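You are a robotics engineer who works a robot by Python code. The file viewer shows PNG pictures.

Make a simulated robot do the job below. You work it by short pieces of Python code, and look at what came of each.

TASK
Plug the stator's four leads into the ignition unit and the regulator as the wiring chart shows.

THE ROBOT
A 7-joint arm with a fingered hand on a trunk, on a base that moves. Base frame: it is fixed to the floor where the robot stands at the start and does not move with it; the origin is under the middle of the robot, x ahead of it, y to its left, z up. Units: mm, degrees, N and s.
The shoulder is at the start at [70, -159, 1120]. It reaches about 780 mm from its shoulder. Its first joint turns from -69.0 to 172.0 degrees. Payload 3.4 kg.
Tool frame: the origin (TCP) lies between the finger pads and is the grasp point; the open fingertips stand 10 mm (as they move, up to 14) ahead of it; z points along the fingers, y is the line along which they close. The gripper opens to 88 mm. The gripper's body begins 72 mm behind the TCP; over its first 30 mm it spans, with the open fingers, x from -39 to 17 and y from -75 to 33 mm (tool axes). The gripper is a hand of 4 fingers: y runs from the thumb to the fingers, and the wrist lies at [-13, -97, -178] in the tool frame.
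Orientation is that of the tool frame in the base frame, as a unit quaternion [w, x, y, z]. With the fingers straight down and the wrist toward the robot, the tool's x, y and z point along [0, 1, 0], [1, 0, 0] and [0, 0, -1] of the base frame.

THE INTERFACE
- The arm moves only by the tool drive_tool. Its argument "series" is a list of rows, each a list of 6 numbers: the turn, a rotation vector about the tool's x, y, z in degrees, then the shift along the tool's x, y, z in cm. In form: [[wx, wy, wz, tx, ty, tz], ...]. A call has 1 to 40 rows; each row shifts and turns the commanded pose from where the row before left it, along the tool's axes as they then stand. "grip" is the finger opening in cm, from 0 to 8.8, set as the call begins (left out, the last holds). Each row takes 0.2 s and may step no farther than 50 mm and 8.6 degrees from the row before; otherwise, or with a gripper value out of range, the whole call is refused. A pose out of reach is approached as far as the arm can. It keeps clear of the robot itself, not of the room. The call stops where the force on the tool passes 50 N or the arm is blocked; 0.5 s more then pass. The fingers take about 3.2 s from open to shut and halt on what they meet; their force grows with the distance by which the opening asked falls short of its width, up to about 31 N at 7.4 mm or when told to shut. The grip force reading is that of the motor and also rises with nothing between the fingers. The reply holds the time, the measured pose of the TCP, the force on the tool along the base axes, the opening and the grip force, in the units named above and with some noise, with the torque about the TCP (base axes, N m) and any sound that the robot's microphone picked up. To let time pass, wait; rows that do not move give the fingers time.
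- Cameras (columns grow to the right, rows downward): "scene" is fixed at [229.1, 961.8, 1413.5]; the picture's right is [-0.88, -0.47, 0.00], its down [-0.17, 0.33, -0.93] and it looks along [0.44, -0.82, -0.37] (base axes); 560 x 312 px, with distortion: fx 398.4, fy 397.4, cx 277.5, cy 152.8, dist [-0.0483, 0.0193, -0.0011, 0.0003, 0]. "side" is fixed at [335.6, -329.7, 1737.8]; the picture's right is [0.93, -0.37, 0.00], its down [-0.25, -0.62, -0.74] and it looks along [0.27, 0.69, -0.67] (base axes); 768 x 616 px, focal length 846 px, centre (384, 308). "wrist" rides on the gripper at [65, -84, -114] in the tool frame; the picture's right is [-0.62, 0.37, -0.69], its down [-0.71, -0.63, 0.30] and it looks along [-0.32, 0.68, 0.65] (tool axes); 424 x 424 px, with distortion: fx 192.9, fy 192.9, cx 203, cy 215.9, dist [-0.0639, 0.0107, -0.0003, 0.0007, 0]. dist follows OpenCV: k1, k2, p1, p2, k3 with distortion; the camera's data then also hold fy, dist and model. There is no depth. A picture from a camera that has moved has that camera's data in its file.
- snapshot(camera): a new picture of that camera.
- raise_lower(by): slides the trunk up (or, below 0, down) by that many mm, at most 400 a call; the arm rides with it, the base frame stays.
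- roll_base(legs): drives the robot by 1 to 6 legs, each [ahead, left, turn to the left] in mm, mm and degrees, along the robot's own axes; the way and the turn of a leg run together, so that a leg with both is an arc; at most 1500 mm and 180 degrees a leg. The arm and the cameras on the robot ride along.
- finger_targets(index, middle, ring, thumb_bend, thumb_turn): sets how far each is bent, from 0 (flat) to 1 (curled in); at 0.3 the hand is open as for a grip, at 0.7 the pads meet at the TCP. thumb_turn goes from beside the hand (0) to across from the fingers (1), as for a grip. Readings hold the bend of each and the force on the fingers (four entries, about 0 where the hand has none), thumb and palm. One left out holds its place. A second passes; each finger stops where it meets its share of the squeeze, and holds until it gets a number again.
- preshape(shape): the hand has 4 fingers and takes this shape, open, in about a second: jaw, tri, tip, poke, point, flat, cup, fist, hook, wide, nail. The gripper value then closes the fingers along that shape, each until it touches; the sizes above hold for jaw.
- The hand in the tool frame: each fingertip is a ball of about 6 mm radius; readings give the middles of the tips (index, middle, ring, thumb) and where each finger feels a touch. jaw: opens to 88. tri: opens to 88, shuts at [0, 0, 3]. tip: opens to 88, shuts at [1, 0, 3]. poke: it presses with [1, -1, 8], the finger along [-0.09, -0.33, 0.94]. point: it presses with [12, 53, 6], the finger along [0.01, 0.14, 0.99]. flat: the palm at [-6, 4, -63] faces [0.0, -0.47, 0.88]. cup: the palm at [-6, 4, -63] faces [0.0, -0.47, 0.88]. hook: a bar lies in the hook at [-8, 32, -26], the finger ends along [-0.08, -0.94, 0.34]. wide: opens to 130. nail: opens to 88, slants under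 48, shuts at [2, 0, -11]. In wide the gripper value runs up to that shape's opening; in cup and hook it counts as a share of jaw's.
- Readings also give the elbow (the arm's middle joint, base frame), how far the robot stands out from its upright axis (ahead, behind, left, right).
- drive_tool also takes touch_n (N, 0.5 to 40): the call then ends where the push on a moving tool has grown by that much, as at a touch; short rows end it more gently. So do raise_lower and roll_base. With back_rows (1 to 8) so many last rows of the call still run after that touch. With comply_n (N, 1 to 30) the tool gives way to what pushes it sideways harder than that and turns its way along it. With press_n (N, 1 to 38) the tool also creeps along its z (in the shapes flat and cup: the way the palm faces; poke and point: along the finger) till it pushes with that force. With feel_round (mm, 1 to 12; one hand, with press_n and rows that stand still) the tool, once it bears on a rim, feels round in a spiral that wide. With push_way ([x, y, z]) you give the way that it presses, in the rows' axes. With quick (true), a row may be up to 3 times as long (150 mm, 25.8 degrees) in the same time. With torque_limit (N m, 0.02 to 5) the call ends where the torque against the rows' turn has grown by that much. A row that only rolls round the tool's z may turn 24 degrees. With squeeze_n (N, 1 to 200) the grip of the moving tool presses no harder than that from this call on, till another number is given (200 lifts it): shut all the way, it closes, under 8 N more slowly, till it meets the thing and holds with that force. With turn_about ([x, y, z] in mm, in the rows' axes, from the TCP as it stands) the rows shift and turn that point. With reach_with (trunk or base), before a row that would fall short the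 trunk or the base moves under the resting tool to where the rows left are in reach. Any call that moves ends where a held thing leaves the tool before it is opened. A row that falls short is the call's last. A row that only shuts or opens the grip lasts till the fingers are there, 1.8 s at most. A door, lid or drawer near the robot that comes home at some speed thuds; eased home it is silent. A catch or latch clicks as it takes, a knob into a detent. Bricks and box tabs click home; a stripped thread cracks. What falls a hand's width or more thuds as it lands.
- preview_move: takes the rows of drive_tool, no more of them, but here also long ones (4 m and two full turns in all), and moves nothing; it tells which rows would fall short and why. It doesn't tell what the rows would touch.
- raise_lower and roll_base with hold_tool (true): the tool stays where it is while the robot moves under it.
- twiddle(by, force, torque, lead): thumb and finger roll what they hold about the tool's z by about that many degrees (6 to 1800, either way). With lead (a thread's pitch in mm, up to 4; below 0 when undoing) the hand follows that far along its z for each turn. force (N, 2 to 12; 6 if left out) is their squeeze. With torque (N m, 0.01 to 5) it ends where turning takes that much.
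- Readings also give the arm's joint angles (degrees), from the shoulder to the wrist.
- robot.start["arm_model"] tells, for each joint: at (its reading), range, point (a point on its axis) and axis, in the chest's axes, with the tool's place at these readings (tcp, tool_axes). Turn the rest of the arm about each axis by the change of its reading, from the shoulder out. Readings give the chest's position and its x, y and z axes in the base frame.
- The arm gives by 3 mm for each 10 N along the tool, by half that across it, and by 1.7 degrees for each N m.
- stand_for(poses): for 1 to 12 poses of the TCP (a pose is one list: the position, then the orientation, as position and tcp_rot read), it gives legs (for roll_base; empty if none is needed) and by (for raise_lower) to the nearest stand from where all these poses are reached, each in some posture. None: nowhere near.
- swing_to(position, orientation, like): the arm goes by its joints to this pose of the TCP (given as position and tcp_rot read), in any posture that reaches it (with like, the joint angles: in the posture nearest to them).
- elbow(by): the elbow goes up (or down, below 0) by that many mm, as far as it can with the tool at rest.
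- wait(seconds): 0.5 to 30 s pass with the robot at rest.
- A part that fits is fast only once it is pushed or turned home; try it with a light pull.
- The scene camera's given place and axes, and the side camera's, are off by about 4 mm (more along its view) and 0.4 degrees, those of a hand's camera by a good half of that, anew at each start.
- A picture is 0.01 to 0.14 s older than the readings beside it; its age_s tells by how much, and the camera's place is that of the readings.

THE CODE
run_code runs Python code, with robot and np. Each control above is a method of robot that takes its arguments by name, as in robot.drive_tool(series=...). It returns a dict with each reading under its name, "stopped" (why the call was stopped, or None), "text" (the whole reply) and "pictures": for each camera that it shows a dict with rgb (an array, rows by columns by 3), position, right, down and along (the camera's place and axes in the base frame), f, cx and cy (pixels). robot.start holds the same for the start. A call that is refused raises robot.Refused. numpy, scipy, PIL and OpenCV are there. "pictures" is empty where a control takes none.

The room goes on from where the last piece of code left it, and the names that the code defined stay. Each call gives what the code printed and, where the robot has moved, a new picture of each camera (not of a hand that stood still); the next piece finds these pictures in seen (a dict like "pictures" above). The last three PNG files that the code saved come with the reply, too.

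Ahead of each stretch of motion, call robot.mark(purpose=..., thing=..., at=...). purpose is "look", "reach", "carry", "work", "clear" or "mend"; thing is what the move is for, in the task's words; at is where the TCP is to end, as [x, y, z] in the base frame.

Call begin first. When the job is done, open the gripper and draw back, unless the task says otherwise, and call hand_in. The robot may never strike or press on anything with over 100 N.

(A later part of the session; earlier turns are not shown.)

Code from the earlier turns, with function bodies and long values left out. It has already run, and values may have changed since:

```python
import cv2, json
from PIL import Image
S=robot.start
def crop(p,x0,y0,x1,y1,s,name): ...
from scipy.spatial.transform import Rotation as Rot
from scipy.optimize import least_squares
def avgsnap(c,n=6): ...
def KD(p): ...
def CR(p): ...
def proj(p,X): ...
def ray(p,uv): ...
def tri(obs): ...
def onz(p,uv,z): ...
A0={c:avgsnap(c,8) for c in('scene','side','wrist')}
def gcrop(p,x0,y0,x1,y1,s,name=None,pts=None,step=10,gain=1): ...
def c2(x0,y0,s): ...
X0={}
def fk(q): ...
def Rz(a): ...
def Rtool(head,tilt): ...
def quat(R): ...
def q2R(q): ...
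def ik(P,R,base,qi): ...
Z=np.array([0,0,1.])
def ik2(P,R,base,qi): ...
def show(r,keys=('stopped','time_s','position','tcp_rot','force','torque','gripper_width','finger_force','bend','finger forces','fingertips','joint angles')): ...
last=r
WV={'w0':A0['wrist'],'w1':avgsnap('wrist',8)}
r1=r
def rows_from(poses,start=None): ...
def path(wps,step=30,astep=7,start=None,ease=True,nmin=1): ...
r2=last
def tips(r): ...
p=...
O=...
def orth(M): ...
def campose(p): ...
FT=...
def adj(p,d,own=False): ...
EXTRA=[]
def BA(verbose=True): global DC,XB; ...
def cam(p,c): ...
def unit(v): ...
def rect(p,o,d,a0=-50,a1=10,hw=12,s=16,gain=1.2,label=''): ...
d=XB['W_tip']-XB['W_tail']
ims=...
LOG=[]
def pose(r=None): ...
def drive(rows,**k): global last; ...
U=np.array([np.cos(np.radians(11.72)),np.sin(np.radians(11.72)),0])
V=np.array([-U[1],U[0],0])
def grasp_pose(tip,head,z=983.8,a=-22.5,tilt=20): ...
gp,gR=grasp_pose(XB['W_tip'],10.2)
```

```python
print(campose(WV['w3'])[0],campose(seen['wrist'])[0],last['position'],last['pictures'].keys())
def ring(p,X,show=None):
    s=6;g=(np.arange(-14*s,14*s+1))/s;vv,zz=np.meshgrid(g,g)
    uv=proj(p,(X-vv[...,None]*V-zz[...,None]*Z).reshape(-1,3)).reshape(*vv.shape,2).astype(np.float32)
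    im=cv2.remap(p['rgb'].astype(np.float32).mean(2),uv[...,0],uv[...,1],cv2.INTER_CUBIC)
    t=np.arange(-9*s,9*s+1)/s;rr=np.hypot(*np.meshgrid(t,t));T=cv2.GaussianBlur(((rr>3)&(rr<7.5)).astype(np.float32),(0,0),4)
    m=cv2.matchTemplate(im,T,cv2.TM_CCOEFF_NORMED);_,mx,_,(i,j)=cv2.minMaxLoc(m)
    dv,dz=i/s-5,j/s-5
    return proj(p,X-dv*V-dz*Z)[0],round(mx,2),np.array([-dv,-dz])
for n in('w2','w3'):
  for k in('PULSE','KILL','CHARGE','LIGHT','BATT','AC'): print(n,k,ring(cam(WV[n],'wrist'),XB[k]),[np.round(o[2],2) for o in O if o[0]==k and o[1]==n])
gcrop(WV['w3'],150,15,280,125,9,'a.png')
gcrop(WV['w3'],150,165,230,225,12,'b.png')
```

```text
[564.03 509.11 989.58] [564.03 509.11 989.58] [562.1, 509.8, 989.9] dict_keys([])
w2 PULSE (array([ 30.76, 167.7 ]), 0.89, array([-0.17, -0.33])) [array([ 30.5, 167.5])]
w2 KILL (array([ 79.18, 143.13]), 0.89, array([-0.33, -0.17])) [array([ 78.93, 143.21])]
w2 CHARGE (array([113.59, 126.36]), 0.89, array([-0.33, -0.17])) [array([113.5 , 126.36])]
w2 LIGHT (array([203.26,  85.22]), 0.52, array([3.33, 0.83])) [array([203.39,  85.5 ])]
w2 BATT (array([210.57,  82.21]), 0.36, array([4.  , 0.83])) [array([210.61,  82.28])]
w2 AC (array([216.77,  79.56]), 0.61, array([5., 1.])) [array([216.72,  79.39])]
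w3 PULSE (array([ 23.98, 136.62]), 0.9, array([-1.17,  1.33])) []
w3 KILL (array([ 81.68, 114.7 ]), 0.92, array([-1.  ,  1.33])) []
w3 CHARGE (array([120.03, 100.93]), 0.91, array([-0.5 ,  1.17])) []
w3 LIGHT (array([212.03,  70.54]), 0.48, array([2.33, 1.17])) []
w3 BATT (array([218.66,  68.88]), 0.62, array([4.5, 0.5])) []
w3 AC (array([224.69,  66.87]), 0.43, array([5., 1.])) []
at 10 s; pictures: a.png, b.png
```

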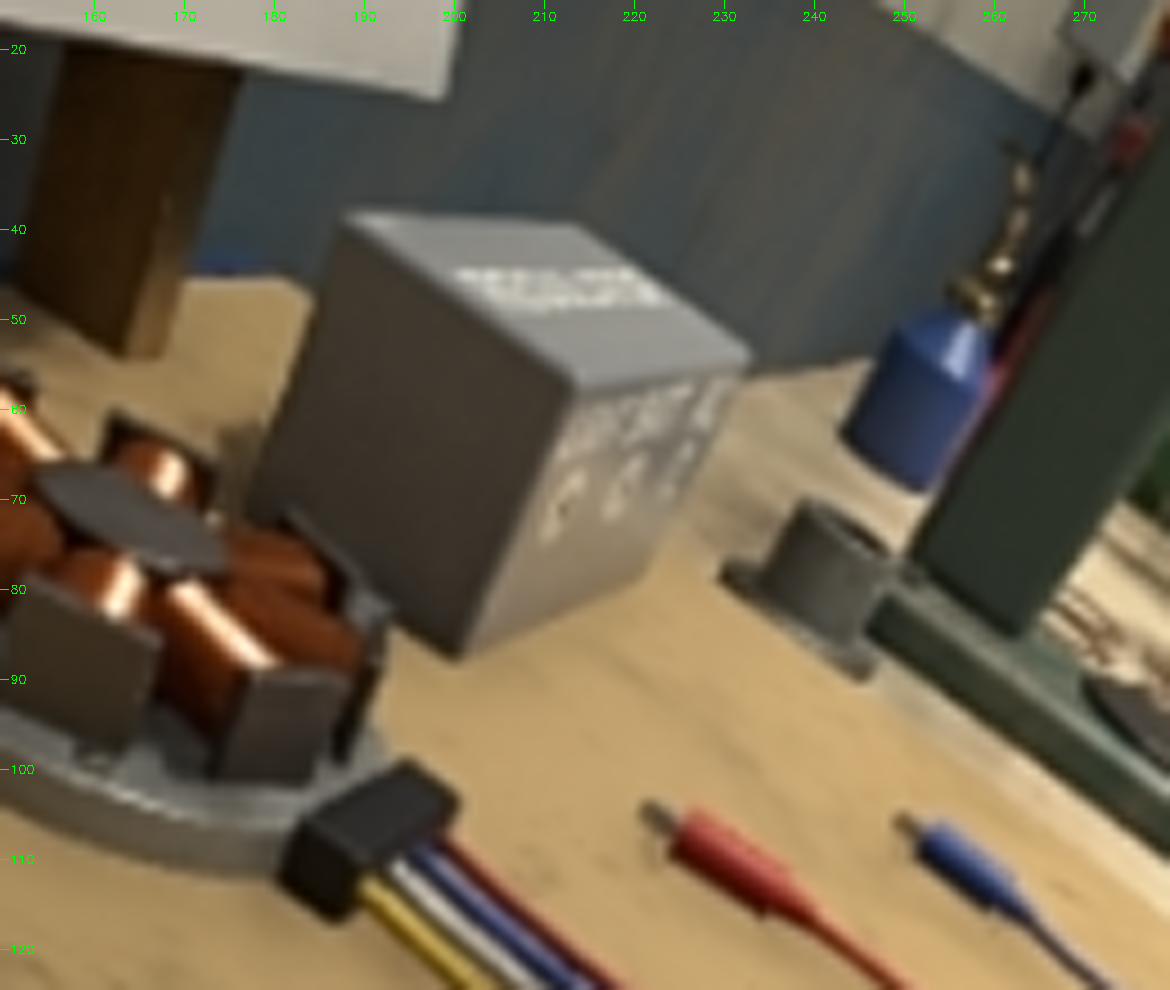

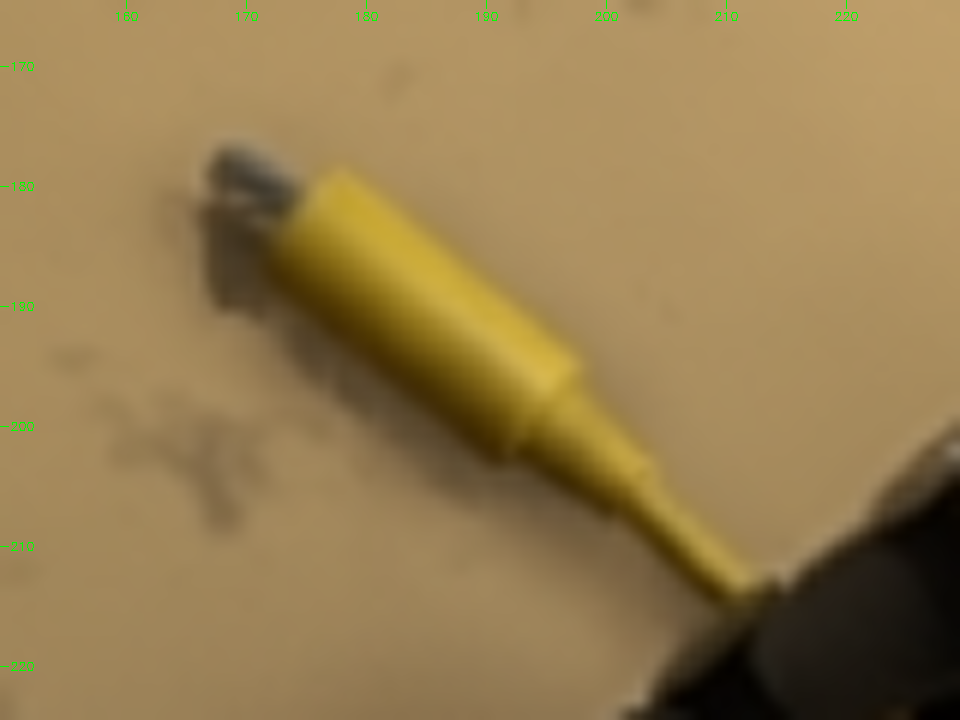

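```python
RD={'w0':S,'w1':r1,'w2':r2,'w3':last}
for k in('PULSE','KILL','CHARGE'): O.append((k,'w3',ring(cam(WV['w3'],'wrist'),XB[k])[0],.3))
a=c2(150,15,9)
O+=[('LIGHT','w3',(212.0,70.8),.6),('R_tip','w3',a(655,814),.5),('B_tip','w3',a(905,824),.5),('rg_botFL','w3',a(458,661),.8),('rg_topFL','w3',a(578,388),.8),('rg_topBL','w3',a(343,213),.8),('chartBR','w3',a(445,101),.6),('Y_tip','w3',c2(150,165,12)(232,170),.6),('Y_tail','w3',c2(150,165,12)(632,492),.7),('W_tip','w3',c2(130,200,9)(333,341),.6)]
def adjv(p,d):
    q=dict(p);t,R=campose(p);dR=Rot.from_rotvec(np.radians(d[3:])).as_matrix()
    q['position']=t+d[:3]+dR@(p['position']-t);q['right'],q['down'],q['along']=orth(CR(p))@dR.T;return q
def BA(verbose=True):
    global XB,DC,WC,WP
    names=sorted({o[0] for o in O});idx={n:i for i,n in enumerate(names)};wn=list(WV);m=18+6*len(wn)
    views=sorted({o[1] for o in O});by={v:[o for o in O if o[1]==v] for v in views}
    def cams(x):
        c={'side':adj(A0['side'],x[0:6]),'scene':adj(A0['scene'],x[6:12])};ps={}
        for i,n in enumerate(wn):
            q=adjv(WV[n],x[18+6*i:24+6*i]);ps[n]=campose(q);c[n]=adj(q,x[12:18])
        return c,ps
    def f(x,det=False):
        c,ps=cams(x);X=x[m:].reshape(-1,3);res=[]
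        for v in views:
            e=proj(c[v],X[[idx[o[0]] for o in by[v]]])-np.array([o[2] for o in by[v]])
            if det: print(v,'rms',np.sqrt((e**2).mean()).round(2),[(o[0],ee.round(1).tolist()) for o,ee in zip(by[v],e) if np.abs(ee).max()>2*o[3]])
            res.append((e/np.array([o[3] for o in by[v]])[:,None]).ravel())
        for v,t,wv,uv,sg in FT:
            p,R=ps[wv];e=proj(c[v],p+R@np.array(t))[0]-uv;res.append(e/sg)
            if det: print('tip',v,e)
        res.append(x[:18]/np.r_[3,3,6,.35,.35,.35,3,3,6,.35,.35,.35,2,2,3,.25,.25,.25])
        for i,n in enumerate(wn):
            res.append(x[18+6*i:24+6*i]/np.r_[.7,.7,.7,.12,.12,.12]);p,R=pose(RD[n])
            res.append((ps[n][0]-p)/.7);res.append(np.degrees(Rot.from_matrix(ps[n][1]@R.T).as_rotvec())/.12)
        zs=X[[idx[k] for k in('PULSE','KILL','CHARGE','LIGHT','BATT','AC')],2];res.append((zs-zs.mean())/.2)
        for g in EXTRA: res.append(np.atleast_1d(g({n:X[i] for n,i in idx.items()},ps)))
        return np.concatenate(res)
    x0=np.r_[DC['side'],DC['scene'],DC['wrist'],np.zeros(m-18),np.concatenate([XB.get(n,X0.get(n)) for n in names])]
    s=least_squares(f,x0,loss='soft_l1',f_scale=2,max_nfev=12);x=s.x
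    sd=np.sqrt(np.diag(np.linalg.inv(s.jac.T@s.jac)))
    DC={'side':x[:6],'scene':x[6:12],'wrist':x[12:18]};XB={n:x[m+3*i:m+3+3*i] for n,i in idx.items()};WC,WP=cams(x)
    if verbose:
        f(x,True);print(DC,sd[12:18])
        for n,i in idx.items():
            if n[0].isupper(): print(n,XB[n],sd[m+3*i:m+3+3*i])
        for n in wn[-4:]: print(n,WP[n][0],htr(WP[n][1]))
def htr(R): return Rot.from_matrix(R@np.diag([1.,-1,-1])).as_euler('ZYX',degrees=True)
BA()
print(grasp_pose(XB['W_tip'],10.2)[0])
```

```text
scene rms 0.2 []
side rms 0.14 []
w0 rms 0.19 []
w1 rms 0.21 []
w2 rms 0.22 []
w3 rms 0.19 []
tip w2 [-0.01  0.03]
tip scene [-0.56  0.14]
tip scene [ 0.14 -0.37]
tip side [0.44 0.46]
tip side [-0.02 -0.1 ]
{'side': array([ 0.5 ,  0.76, -3.37, -0.09, -0.09, -0.03]), 'scene': array([-3.07, -2.74, -3.92, -0.03,  0.15, -0.47]), 'wrist': array([-0.44,  2.42,  0.78, -0.26,  0.05,  0.01])} [0.66 0.59 1.09 0.11 0.11 0.1 ]
AC [ 788.62   84.34 1010.47] [0.94 1.37 1.18]
BATT [ 778.99  131.32 1010.44] [0.87 1.29 1.18]
B_tail [639.8   91.43 982.25] [1.4  1.82 2.35]
B_tip [682.38  97.3  982.58] [0.88 1.34 1.33]
CHARGE [ 711.71  456.23 1010.49] [0.67 0.83 1.15]
KILL [ 701.98  503.25 1010.41] [0.7  0.78 1.16]
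LIGHT [ 769.49  178.46 1010.44] [0.8  1.23 1.17]
PULSE [ 692.2   550.31 1010.45] [0.74 0.73 1.17]
R_tail [663.39 197.79 982.99] [1.34 1.79 2.14]
R_tip [704.26 211.64 982.5 ] [0.78 1.19 1.28]
W_tail [542.49 506.93 983.15] [1.17 1.56 1.66]
W_tip [585.14 514.52 982.64] [0.62 0.79 1.21]
Y_tail [584.58 459.24 982.55] [0.74 1.15 1.38]
Y_tip [627.14 462.74 982.71] [0.66 0.87 1.21]
w0 [ 379.66 -101.28 1205.14] [90.09 -0.14 -0.04]
w1 [ 471.34  512.26 1205.83] [102.34  -0.3   -0.02]
w2 [ 557.85  510.58 1023.07] [ 10.57 -19.83  -0.33]
w3 [562.46 509.99 989.74] [ 10.51 -20.31  -0.17]
[562.04 510.06 986.62]
at 10 s; pictures: none, as the robot has not moved
```

```python
def wrow(d,R=None):
    R=pose()[1] if R is None else R
    return [0.,0.,0.,*map(float,R.T@np.array(d,float)/10)]
r=drive([wrow([-.07,0,-.8])]*8,touch_n=2.5);print(r['text'])
```

```text
stopped=stopped in row 8: the force on the tool changed by as much as was asked; the commanded pose now lies on the row's line, as far along as the tool got; time_s=12.7; position=[561.5, 509.9, 984.8]; tcp_rot=[-0.016, 0.98, 0.09, 0.175]; force=[0.1, -0.2, 2.2]; torque=[0.03, 0.0, 0.01]; gripper_width=28.0; finger_force=0.0; bend=[0.57, 0.93, 0.95, 0.57, 1.0]; finger forces=[0.0, 0.0, 0.0, 0.0, 1.8, 0.0]; fingertips=[[0.0, 20.4, 2.9], [-6.9, -3.1, -39.9], [-21.5, -6.0, -46.4], [0.1, -21.0, 2.7]]; joint angles=[142.1, 14.9, 38.0, 115.4, -78.4, -78.8, 172.5]
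  extra {'touch': [None, None, None, [-6.0, -22.3, 9.7]], "joints allow a turn about the tool's z of": [80.0, -270.0], 'stopped in row 8': "the force on the tool changed by as much as was asked; the commanded pose now lies on the row's line, as far along as the tool got"}
  campose [561.5 509.9 984.8] head/tilt/roll [ 10.5  -20.25  -0.01]
time_s: 12.7
position: [561.5, 509.9, 984.8]
tcp_rot: [-0.016, 0.98, 0.09, 0.175]
force: [0.1, -0.2, 2.2]
torque: [0.03, 0.0, 0.01]
gripper_width: 28.0
finger_force: 0.0
shape: tip
bend: [0.57, 0.93, 0.95, 0.57, 1.0]
finger forces: [0.0, 0.0, 0.0, 0.0, 1.8, 0.0]
fingertips: [[0.0, 20.4, 2.9], [-6.9, -3.1, -39.9], [-21.5, -6.0, -46.4], [0.1, -21.0, 2.7]]
touch: [-, -, -, [-6.0, -22.3, 9.7]]
joint angles: [142.1, 14.9, 38.0, 115.4, -78.4, -78.8, 172.5]
elbow: [375.0, 378.7, 1324.0]
joints allow a turn about the tool's z of: [80.0, -270.0]
trunk travel left (down, up): [-743.0, 97.0]
robot x, y, heading: [78.5, 533.8, 12.4]
stands out: [507.0, 253.0, 252.0, 281.0]
chest position: [79.5, 530.5, 1119.7]
chest axes: [[0.9772, 0.2123, -0.0002], [-0.2123, 0.9772, 0.0006], [0.0004, -0.0006, 1.0]]
stopped in row 8: the force on the tool changed by as much as was asked; the commanded pose now lies on the row's line, as far along as the tool got
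at 13 s; pictures: scene, wrist, side
```

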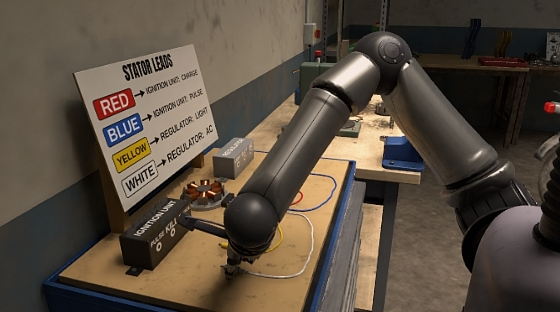

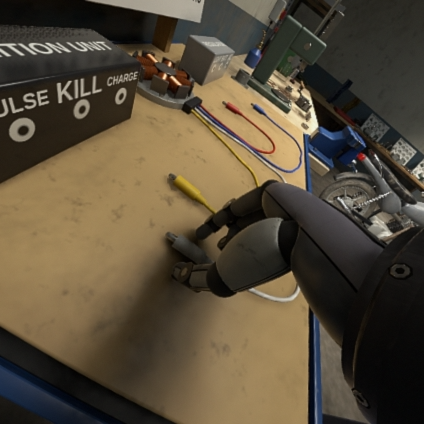

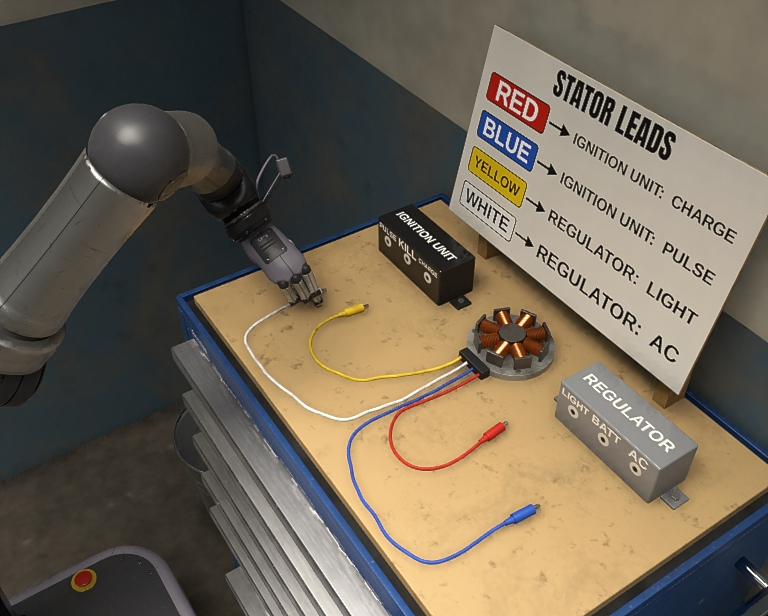

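```python
WV['w4']=avgsnap('wrist',6);RD['w4']=last
r=drive([[0]*6],grip=0,squeeze_n=14)
WV['w5']=avgsnap('wrist',6);RD['w5']=last
Image.fromarray(np.hstack([gcrop(WV[n],150,210,230,300,8,gain=1.7) for n in('w4','w5')])).save('a.png')
Image.fromarray(np.hstack([gcrop(avgsnap('side',4),275,260,345,320,9,gain=1.5),gcrop(avgsnap('scene',4),200,235,270,295,9,gain=1.7)])).save('b.png')
```

```text
stopped=None; time_s=14.6; position=[562.0, 509.5, 984.9]; tcp_rot=[-0.015, 0.98, 0.09, 0.175]; force=[0.1, -0.1, 2.5]; torque=[0.02, 0.04, 0.01]; gripper_width=6.0; finger_force=5.6; bend=[0.67, 0.98, 0.99, 0.67, 1.0]; finger forces=[8.5, 0.0, 0.0, 0.1, 10.2, 0.0]; fingertips=[[3.1, 9.0, 3.7], [-6.7, -3.6, -45.4], [-20.6, -5.7, -51.0], [-1.3, -8.8, 1.9]]; joint angles=[142.1, 14.9, 38.0, 115.3, -78.4, -78.9, 172.5]
  extra {'mean force': [-0.01, 0.52, 2.35], 'touch': [[1.6, 6.0, 4.1], None, None, [-0.5, -6.1, 3.6]], "joints allow a turn about the tool's z of": [80.0, -270.0]}
  campose [562.  509.5 984.9] head/tilt/roll [ 10.52 -20.24  -0.13]
at 15 s; pictures: scene, wrist, side, a.png, b.png
```

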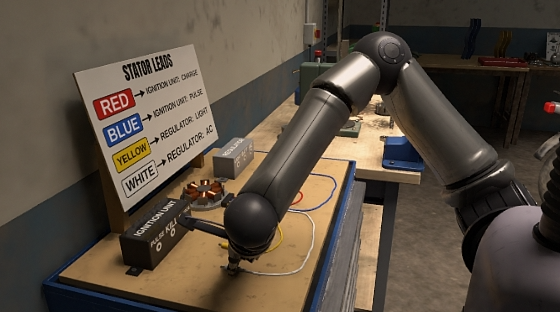

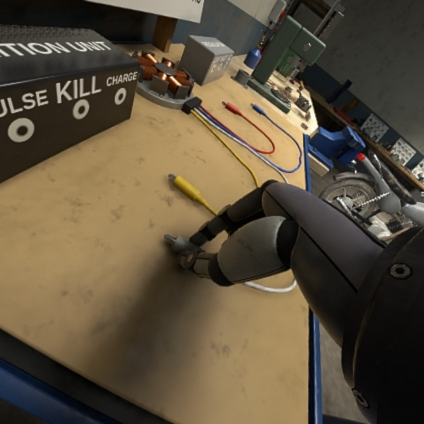

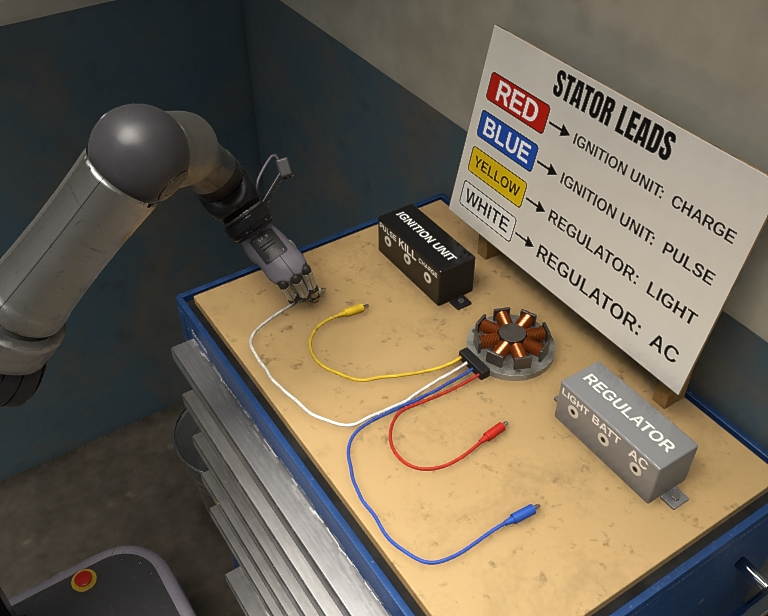

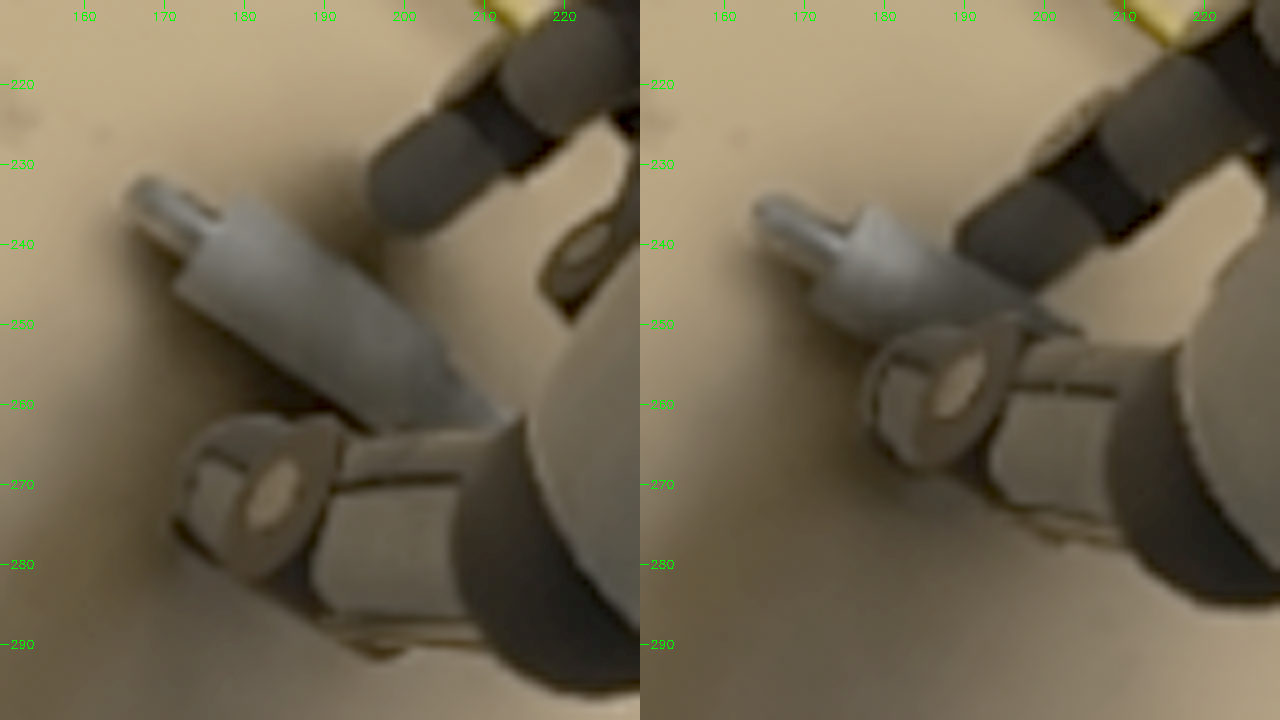

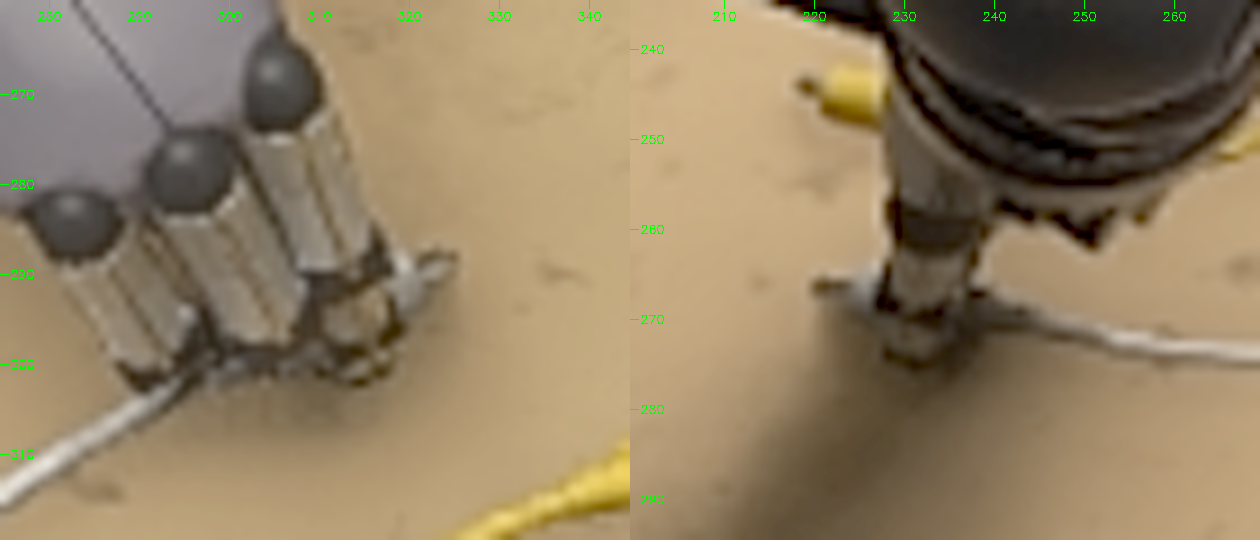

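```python
robot.mark(purpose='carry',thing="the white lead's plug, to the regulator's AC socket",at=(XB['AC']-45*U).tolist())
r=drive([wrow([0,0,3]),wrow([0,0,6]),wrow([0,0,8]),wrow([.5,-1,9]),wrow([1,-2,8])],squeeze_n=20)
WV['w6']=avgsnap('wrist',6);RD['w6']=last;F6={c:avgsnap(c,4) for c in('side','scene')}
Image.fromarray(np.hstack([gcrop(WV[n],150,210,230,300,8,gain=1.7) for n in('w5','w6')])).save('a.png')
def around(p,X,h,s,**k):
    u,v=proj(p,X)[0].round().astype(int);return gcrop(p,max(u-h,0),max(v-h,0),max(u-h,0)+2*h,max(v-h,0)+2*h,s,**k)
Image.fromarray(np.hstack([around(F6[c],pose()[0],35,9,gain=1.6) for c in F6])).save('b.png')
```

```text
stopped=None; time_s=16.4; position=[562.5, 506.0, 1018.0]; tcp_rot=[-0.015, 0.98, 0.09, 0.175]; force=[-0.2, 0.3, 0.1]; torque=[-0.02, 0.01, 0.01]; gripper_width=4.9; finger_force=9.0; bend=[0.67, 1.0, 1.0, 0.68, 1.0]; finger forces=[7.4, 0.0, 0.0, 0.1, 8.0, 0.0]; fingertips=[[2.0, 7.3, 3.2], [-6.7, -1.9, -48.4], [-20.3, -3.3, -55.6], [2.3, -9.6, 3.0]]; joint angles=[146.6, 16.4, 38.8, 114.6, -75.4, -81.2, 167.8]
  extra {'touch': [[0.3, 5.2, 5.1], None, None, [0.2, -5.9, 5.1]], "joints allow a turn about the tool's z of": [80.0, -270.0]}
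  campose [ 562.5  506.  1018. ] head/tilt/roll [ 10.52 -20.24  -0.13]
at 16 s; pictures: scene, wrist, side, a.png, b.png
```

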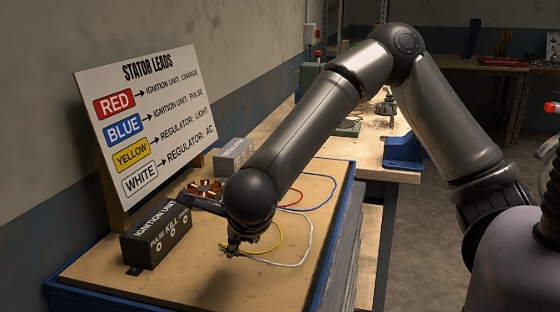

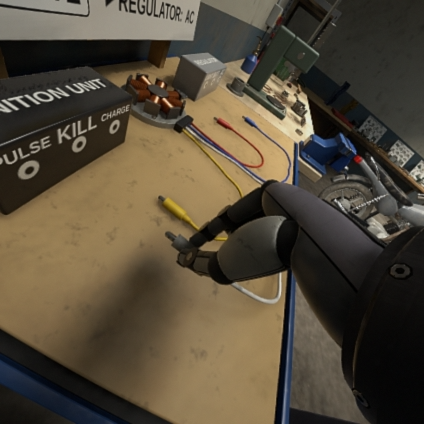

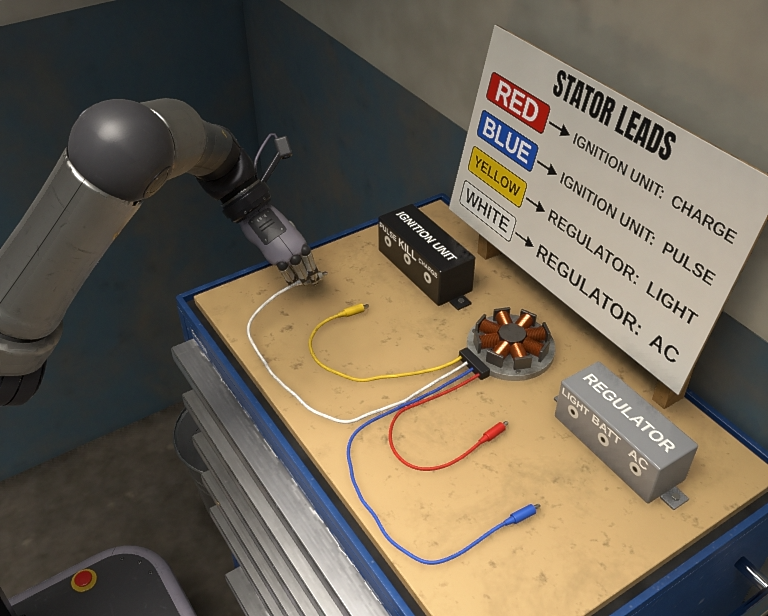

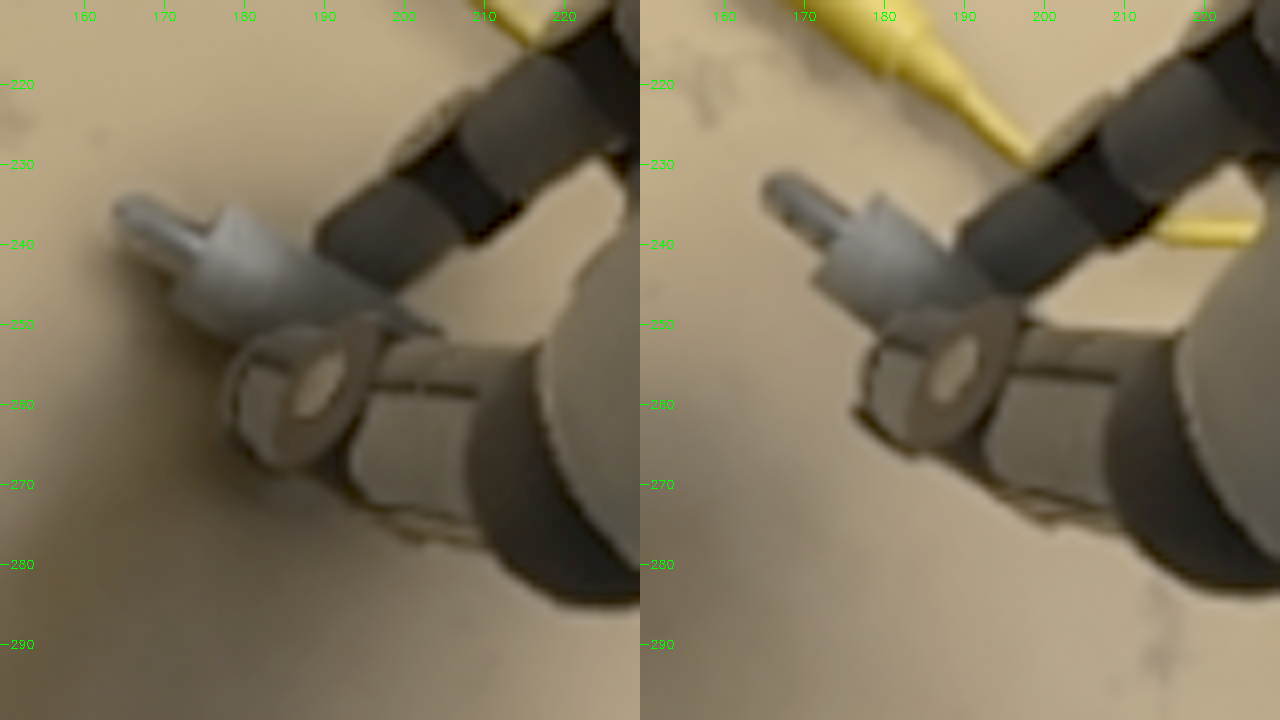

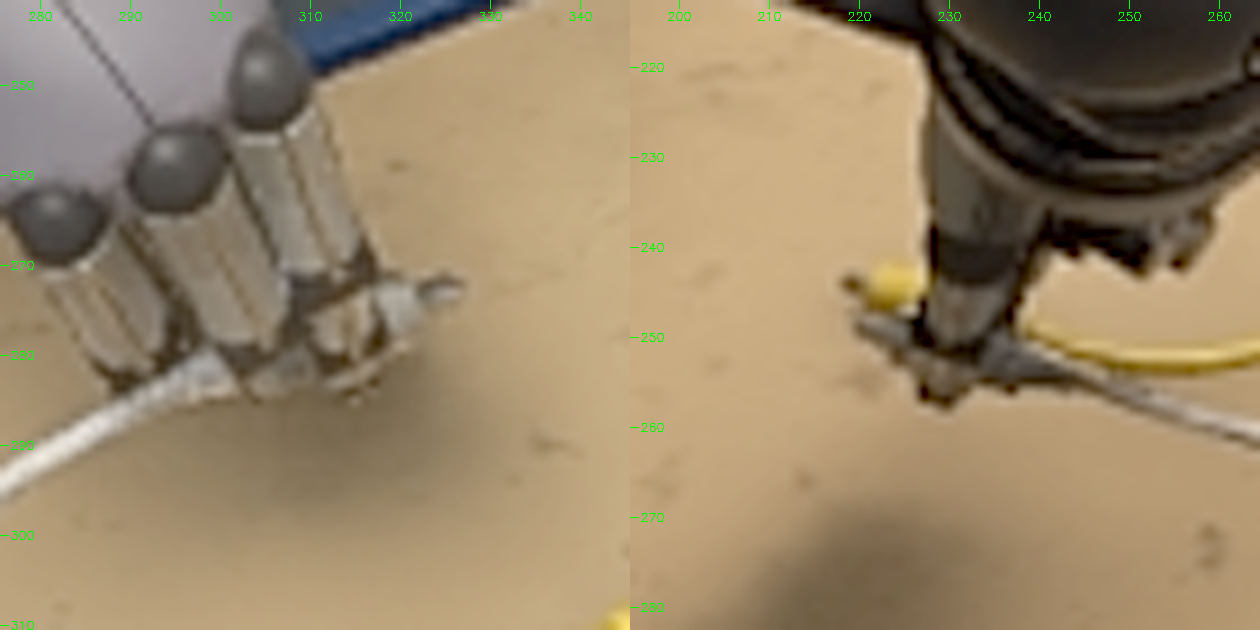

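```python
def locate(n,obs,verbose=True):
    # hand pose of wrist view n from known points + both noisy readings
    p0,R0=pose(RD[n])
    def f(d):
        q=adjv(WV[n],d);p,R=campose(q);c=cam(q,'wrist')
        res=[d/np.r_[.7,.7,.7,.12,.12,.12],(p-p0)/.7,np.degrees(Rot.from_matrix(R@R0.T).as_rotvec())/.12]
        for X,uv,sg in obs: res.append((proj(c,X)[0]-uv)/sg)
        return np.concatenate(res)
    s=least_squares(f,np.zeros(6));q=adjv(WV[n],s.x);WP[n]=campose(q);WC[n]=cam(q,'wrist')
    if verbose: print(n,WP[n][0],htr(WP[n][1]),'res',s.fun[12:].round(1))
def ringobs(n,ks,th=.75):
    o=[]
    for k in ks:
        uv,m,d=ring(cam(WV[n],'wrist'),XB[k])
        if m>th: o.append((XB[k],uv,.3))
    return o
for n in('w4','w5','w6'): locate(n,ringobs(n,('PULSE','KILL','CHARGE')))
def pdir(h,pt): return np.array([np.cos(np.radians(h))*np.cos(np.radians(pt)),np.sin(np.radians(h))*np.cos(np.radians(pt)),np.sin(np.radians(pt))])
def plugfit(obs,hp,prior=None):
    # obs: (camera, a along the plug, uv, sigma across, sigma along)
    p,R=hp
    def f(x):
        d=pdir(x[3],x[4]);res=[]
        for c,a,uv,s1,s2 in obs:
            q=proj(c,[x[:3]+a*d,x[:3]+(a+1)*d]);t=unit(q[1]-q[0]);e=q[0]-uv
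            res+=[(e[0]*t[1]-e[1]*t[0])/s1,e@t/s2]
        if prior is not None:
            g=p+R@np.array(prior[0]);e=(g-x[:3]);e=e-d*(e@d);res+=list(e/prior[1])
        res+=[(x[3]-htr(R)[0])/30,x[4]/30]
        return np.array(res)
    s=least_squares(f,np.r_[p+R@np.array([21,0,11.]),htr(R)[0],0]);x=s.x;d=pdir(x[3],x[4])
    tt,dt=R.T@(x[:3]-p),R.T@d;g=np.array([2,0,3.]);a=(g-tt)@dt
    print('tip',x[:3],'head,pitch',x[3:],'sd',np.sqrt(np.diag(np.linalg.inv(s.jac.T@s.jac))),'\n in tool: tip',tt,'dir',dt.round(3).tolist(),'axis at pinch',tt+a*dt,'a',round(a,1),'res',s.fun.round(1))
    return x[:3],d,tt,dt
sd_,sc_=cam(F6['side'],'side'),cam(F6['scene'],'scene')
def ar(p,X,h,s,off=0):
    u,v=proj(p,X)[0].round().astype(int);f=c2(max(u-h,0),max(v-h,0),s);return lambda X_,Y_:f(X_-off,Y_)
a=ar(F6['side'],pose()[0],35,9);b=ar(F6['scene'],pose()[0],35,9,630);w=c2(150,210,8)
T,d,tt,dt=plugfit([(WC['w6'],0,w(784-640,194),.3,.5),(WC['w6'],-6.7,w(846-640,238),.3,.5),(sd_,0,a(448,288),.4,.6),(sd_,-43,a(150,391),.5,2),(sc_,0,b(868,322),.5,.7),(sc_,-43,b(1075,376),.4,2)],WP['w6'])
Image.fromarray(np.vstack([rect(p,T,d,hw=10,gain=1.6) for p in(WC['w6'],sd_,sc_)])).save('a.png')
p,R=WP['w4'];print('before closing',R.T@(XB['W_tip']-p),R.T@(XB['W_tip']-22.5*pdir(10.2,0)-p))
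```

```text
w4 [562.09 510.23 984.93] [ 10.5  -20.31  -0.  ] res [-0.6  0.1  0.1  0.   0.5 -0.5]
w5 [562.19 509.68 984.85] [ 10.51 -20.3   -0.11] res [-0.4  0.  -0.   0.1  0.6 -0.5]
w6 [ 562.7   506.94 1018.1 ] [ 10.57 -20.27  -0.18] res [-0.4 -0.1 -0.3  0.2  0.1  0.4]
tip [ 586.24  510.79 1015.24] head,pitch [7.45 0.3 ] sd [0.26 0.32 0.45 0.95 0.94] 
 in tool: tip [21.38  0.5  10.94] dir [0.938, 0.053, 0.341] axis at pinch [ 1.74 -0.61  3.8 ] a -20.9 res [-0.5 -1.2  0.2  0.9  0.3 -0.2 -0.   2.   1.3  0.1  0.   0.2 -0.1  0. ]
before closing [21.2  -0.02 10.28] [ 0.1  -0.14  2.47]
at 16 s; pictures: a.png
```

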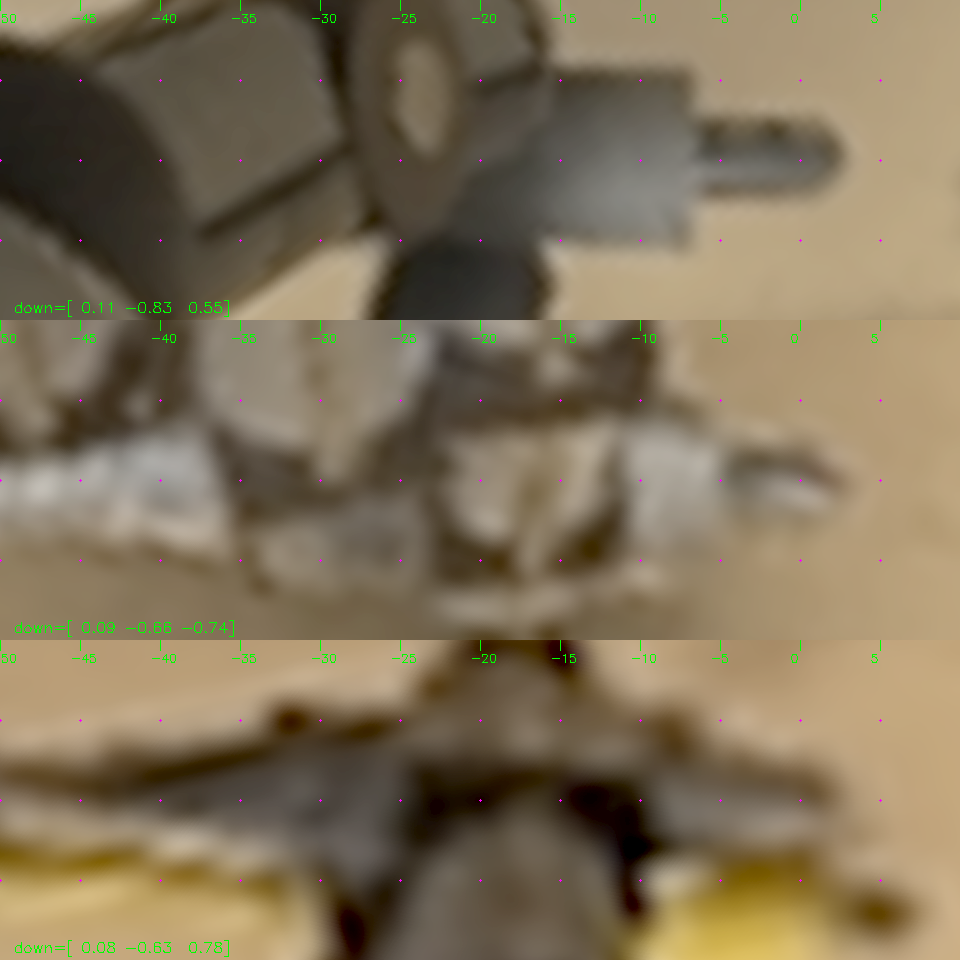

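```python
B0=np.array([708,309.5,977.])
def W(u,v,h): return B0+u*U+v*V+h*Z
def uvh(X): return np.array([U,V,Z])@(np.array(X)-B0)
print({k:uvh(XB[k]) for k in('AC','LIGHT','CHARGE','PULSE')},uvh(pose()[0]))
Rg=Rtool(11.7,20)
end=XB['AC']-30*U-Rg@tt
rows=path([(W(-95,150,130),Rg),(W(-85,0,175),Rg),(W(-70,-150,135),Rg),(W(-50,-225,65),Rg),(end,Rg)],step=30)
print(len(rows),robot.preview_move(series=rows)['text'])
robot.mark(purpose='carry',thing="the white lead's plug, to the regulator's AC socket",at=end.tolist())
r=drive(rows);print(end)
def look(n,k=6):
    global FX
    WV[n]=avgsnap('wrist',k);RD[n]=last;FX={c:cam(avgsnap(c,k),c) for c in('side','scene')};FXS[n]=FX
    p,R=pose();gcrop(WV[n],110,170,230,290,9,'a.png',gain=1.5)
    Image.fromarray(np.hstack([around(FX['side'],p,45,8,gain=1.4),around(FX['scene'],p,30,12,gain=1.4)])).save('b.png')
    return c2(110,170,9),ar(FX['side'],p,45,8),ar(FX['scene'],p,30,12,720)
FXS={}
w,a,b=look('w7')
```

```text
{'AC': array([  33.21, -236.84,   33.47]), 'LIGHT': array([  33.58, -140.8 ,   33.44]), 'CHARGE': array([ 33.44, 142.91,  33.49]), 'PULSE': array([ 33.44, 239.  ,  33.45])} [-102.55  221.96   41.  ]
23 every row is in reach
fingertips at the last pose, as now bent (base frame): [[739.0, 66.0, 1010.0], [712.0, 71.0, 1056.0], [697.0, 70.0, 1057.0], [736.0, 84.0, 1010.0]]
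stopped=None; time_s=21.7; position=[735.4, 73.6, 1011.2]; tcp_rot=[-0.018, 0.98, 0.099, 0.171]; force=[-0.3, 0.7, 0.2]; torque=[0.01, -0.05, -0.02]; gripper_width=4.7; finger_force=8.4; bend=[0.67, 1.0, 1.0, 0.68, 1.0]; finger forces=[7.6, 0.0, 0.0, 0.0, 8.4, 0.1]; fingertips=[[2.0, 7.3, 3.2], [-6.7, -1.9, -48.4], [-20.3, -3.3, -55.6], [1.6, -8.8, 2.8]]; joint angles=[130.7, 62.7, 35.0, 60.7, -103.4, -62.7, 96.5]
  extra {'touch': [[1.1, 5.4, 4.9], None, None, [0.1, -5.5, 4.1]], "joints allow a turn about the tool's z of": [30.0, -60.0]}
  campose [ 735.4   73.6 1011.2] head/tilt/roll [ 11.52 -19.8    0.09]
[ 735.81   73.91 1013.44]
at 22 s; pictures: scene, wrist, side, a.png, b.png
```

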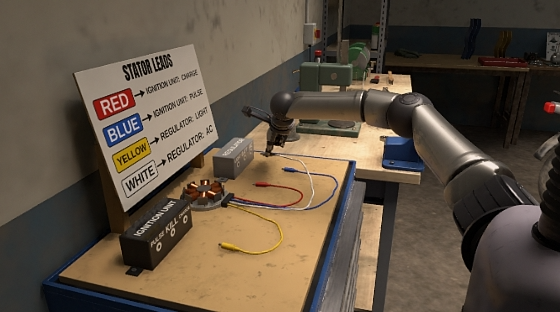

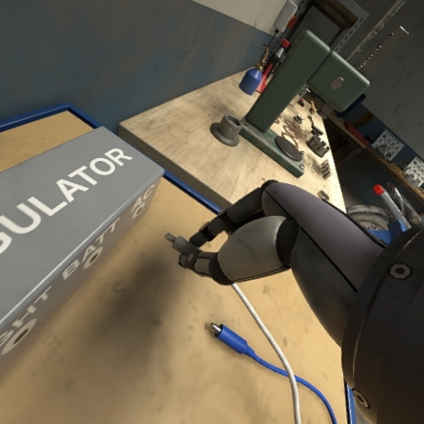

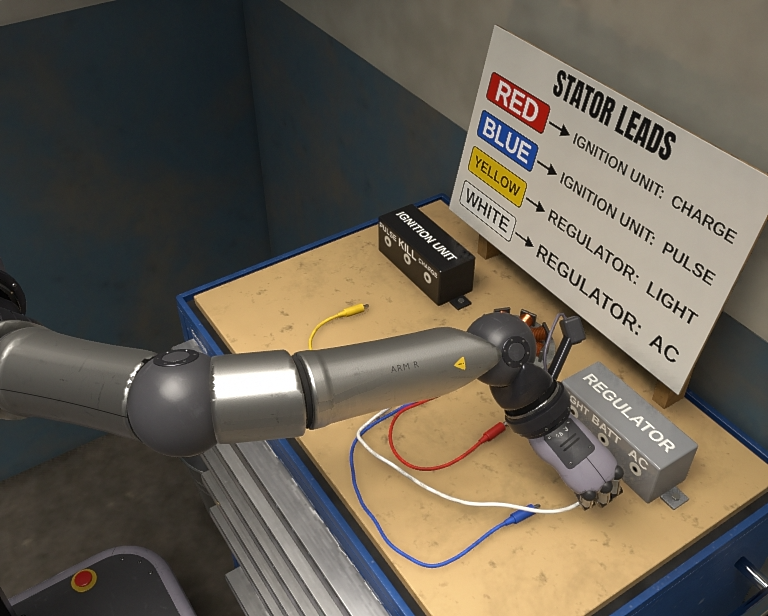

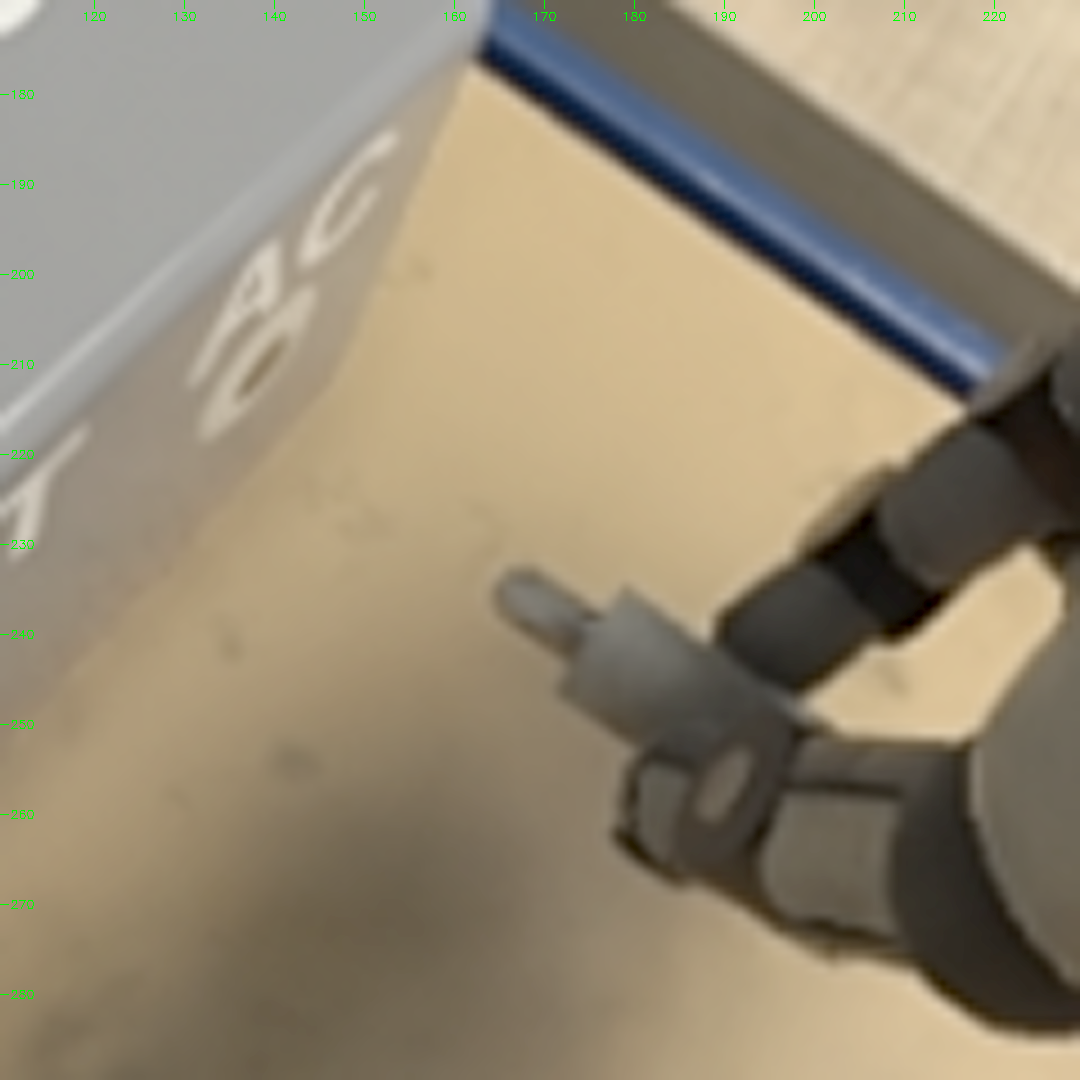

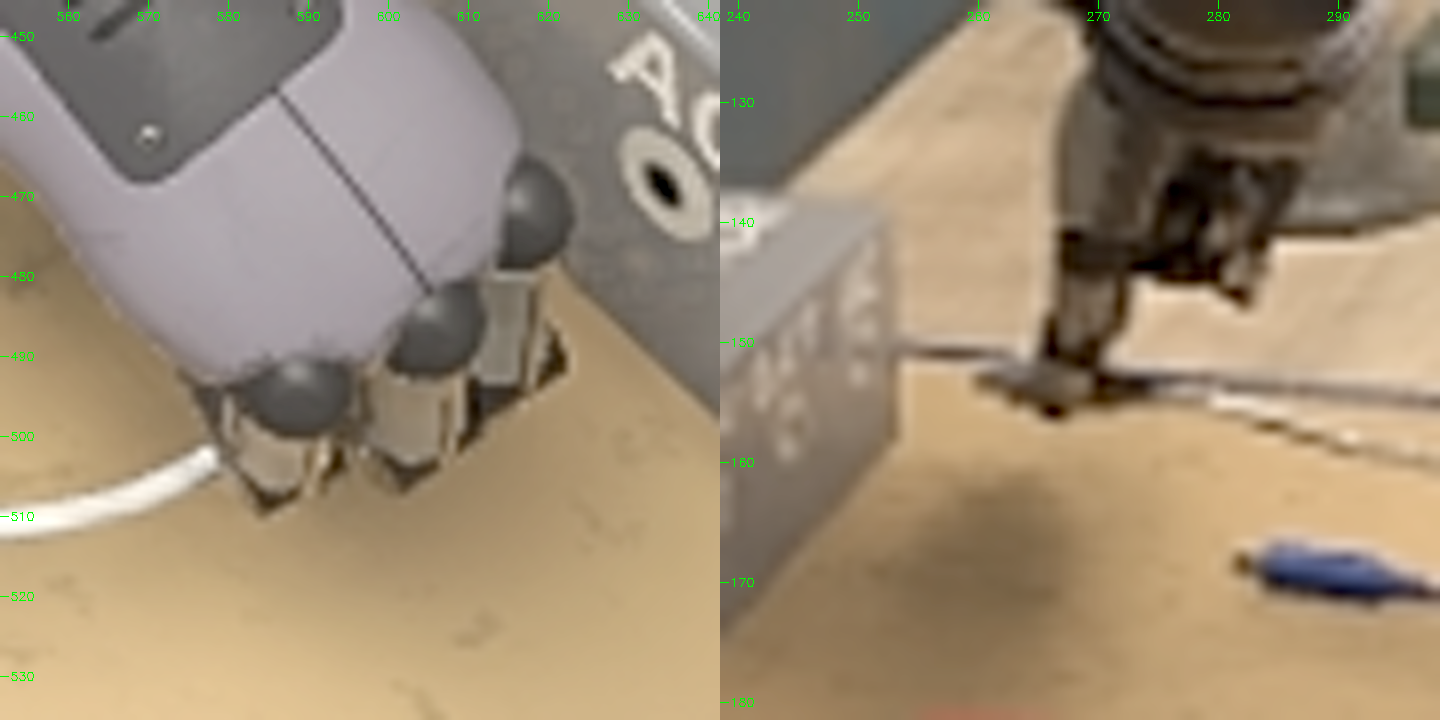

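```python
for k in('AC','BATT','LIGHT'): print(k,ring(cam(WV['w7'],'wrist'),XB[k]),proj(cam(WV['w7'],'wrist'),XB[k]))
print(w(260,364))
Image.fromarray(np.hstack([gcrop(WV['w7'],70,230,120,290,10),gcrop(WV['w7'],0,305,50,365,10),gcrop(WV['w7'],205,310,265,370,10)])).save('c.png')
```

```text
AC (array([138.39, 209.93]), 0.52, array([-3.17, -3.17])) [[136.78 210.17]]
BATT (array([ 93.11, 257.31]), 0.63, array([-2.33, -3.83])) [[ 90.43 257.92]]
LIGHT (array([ 19.81, 335.53]), 0.54, array([-1., -5.])) [[ 14.73 337.08]]
(138.38888888888889, 209.94444444444446)
at 22 s; pictures: c.png
```

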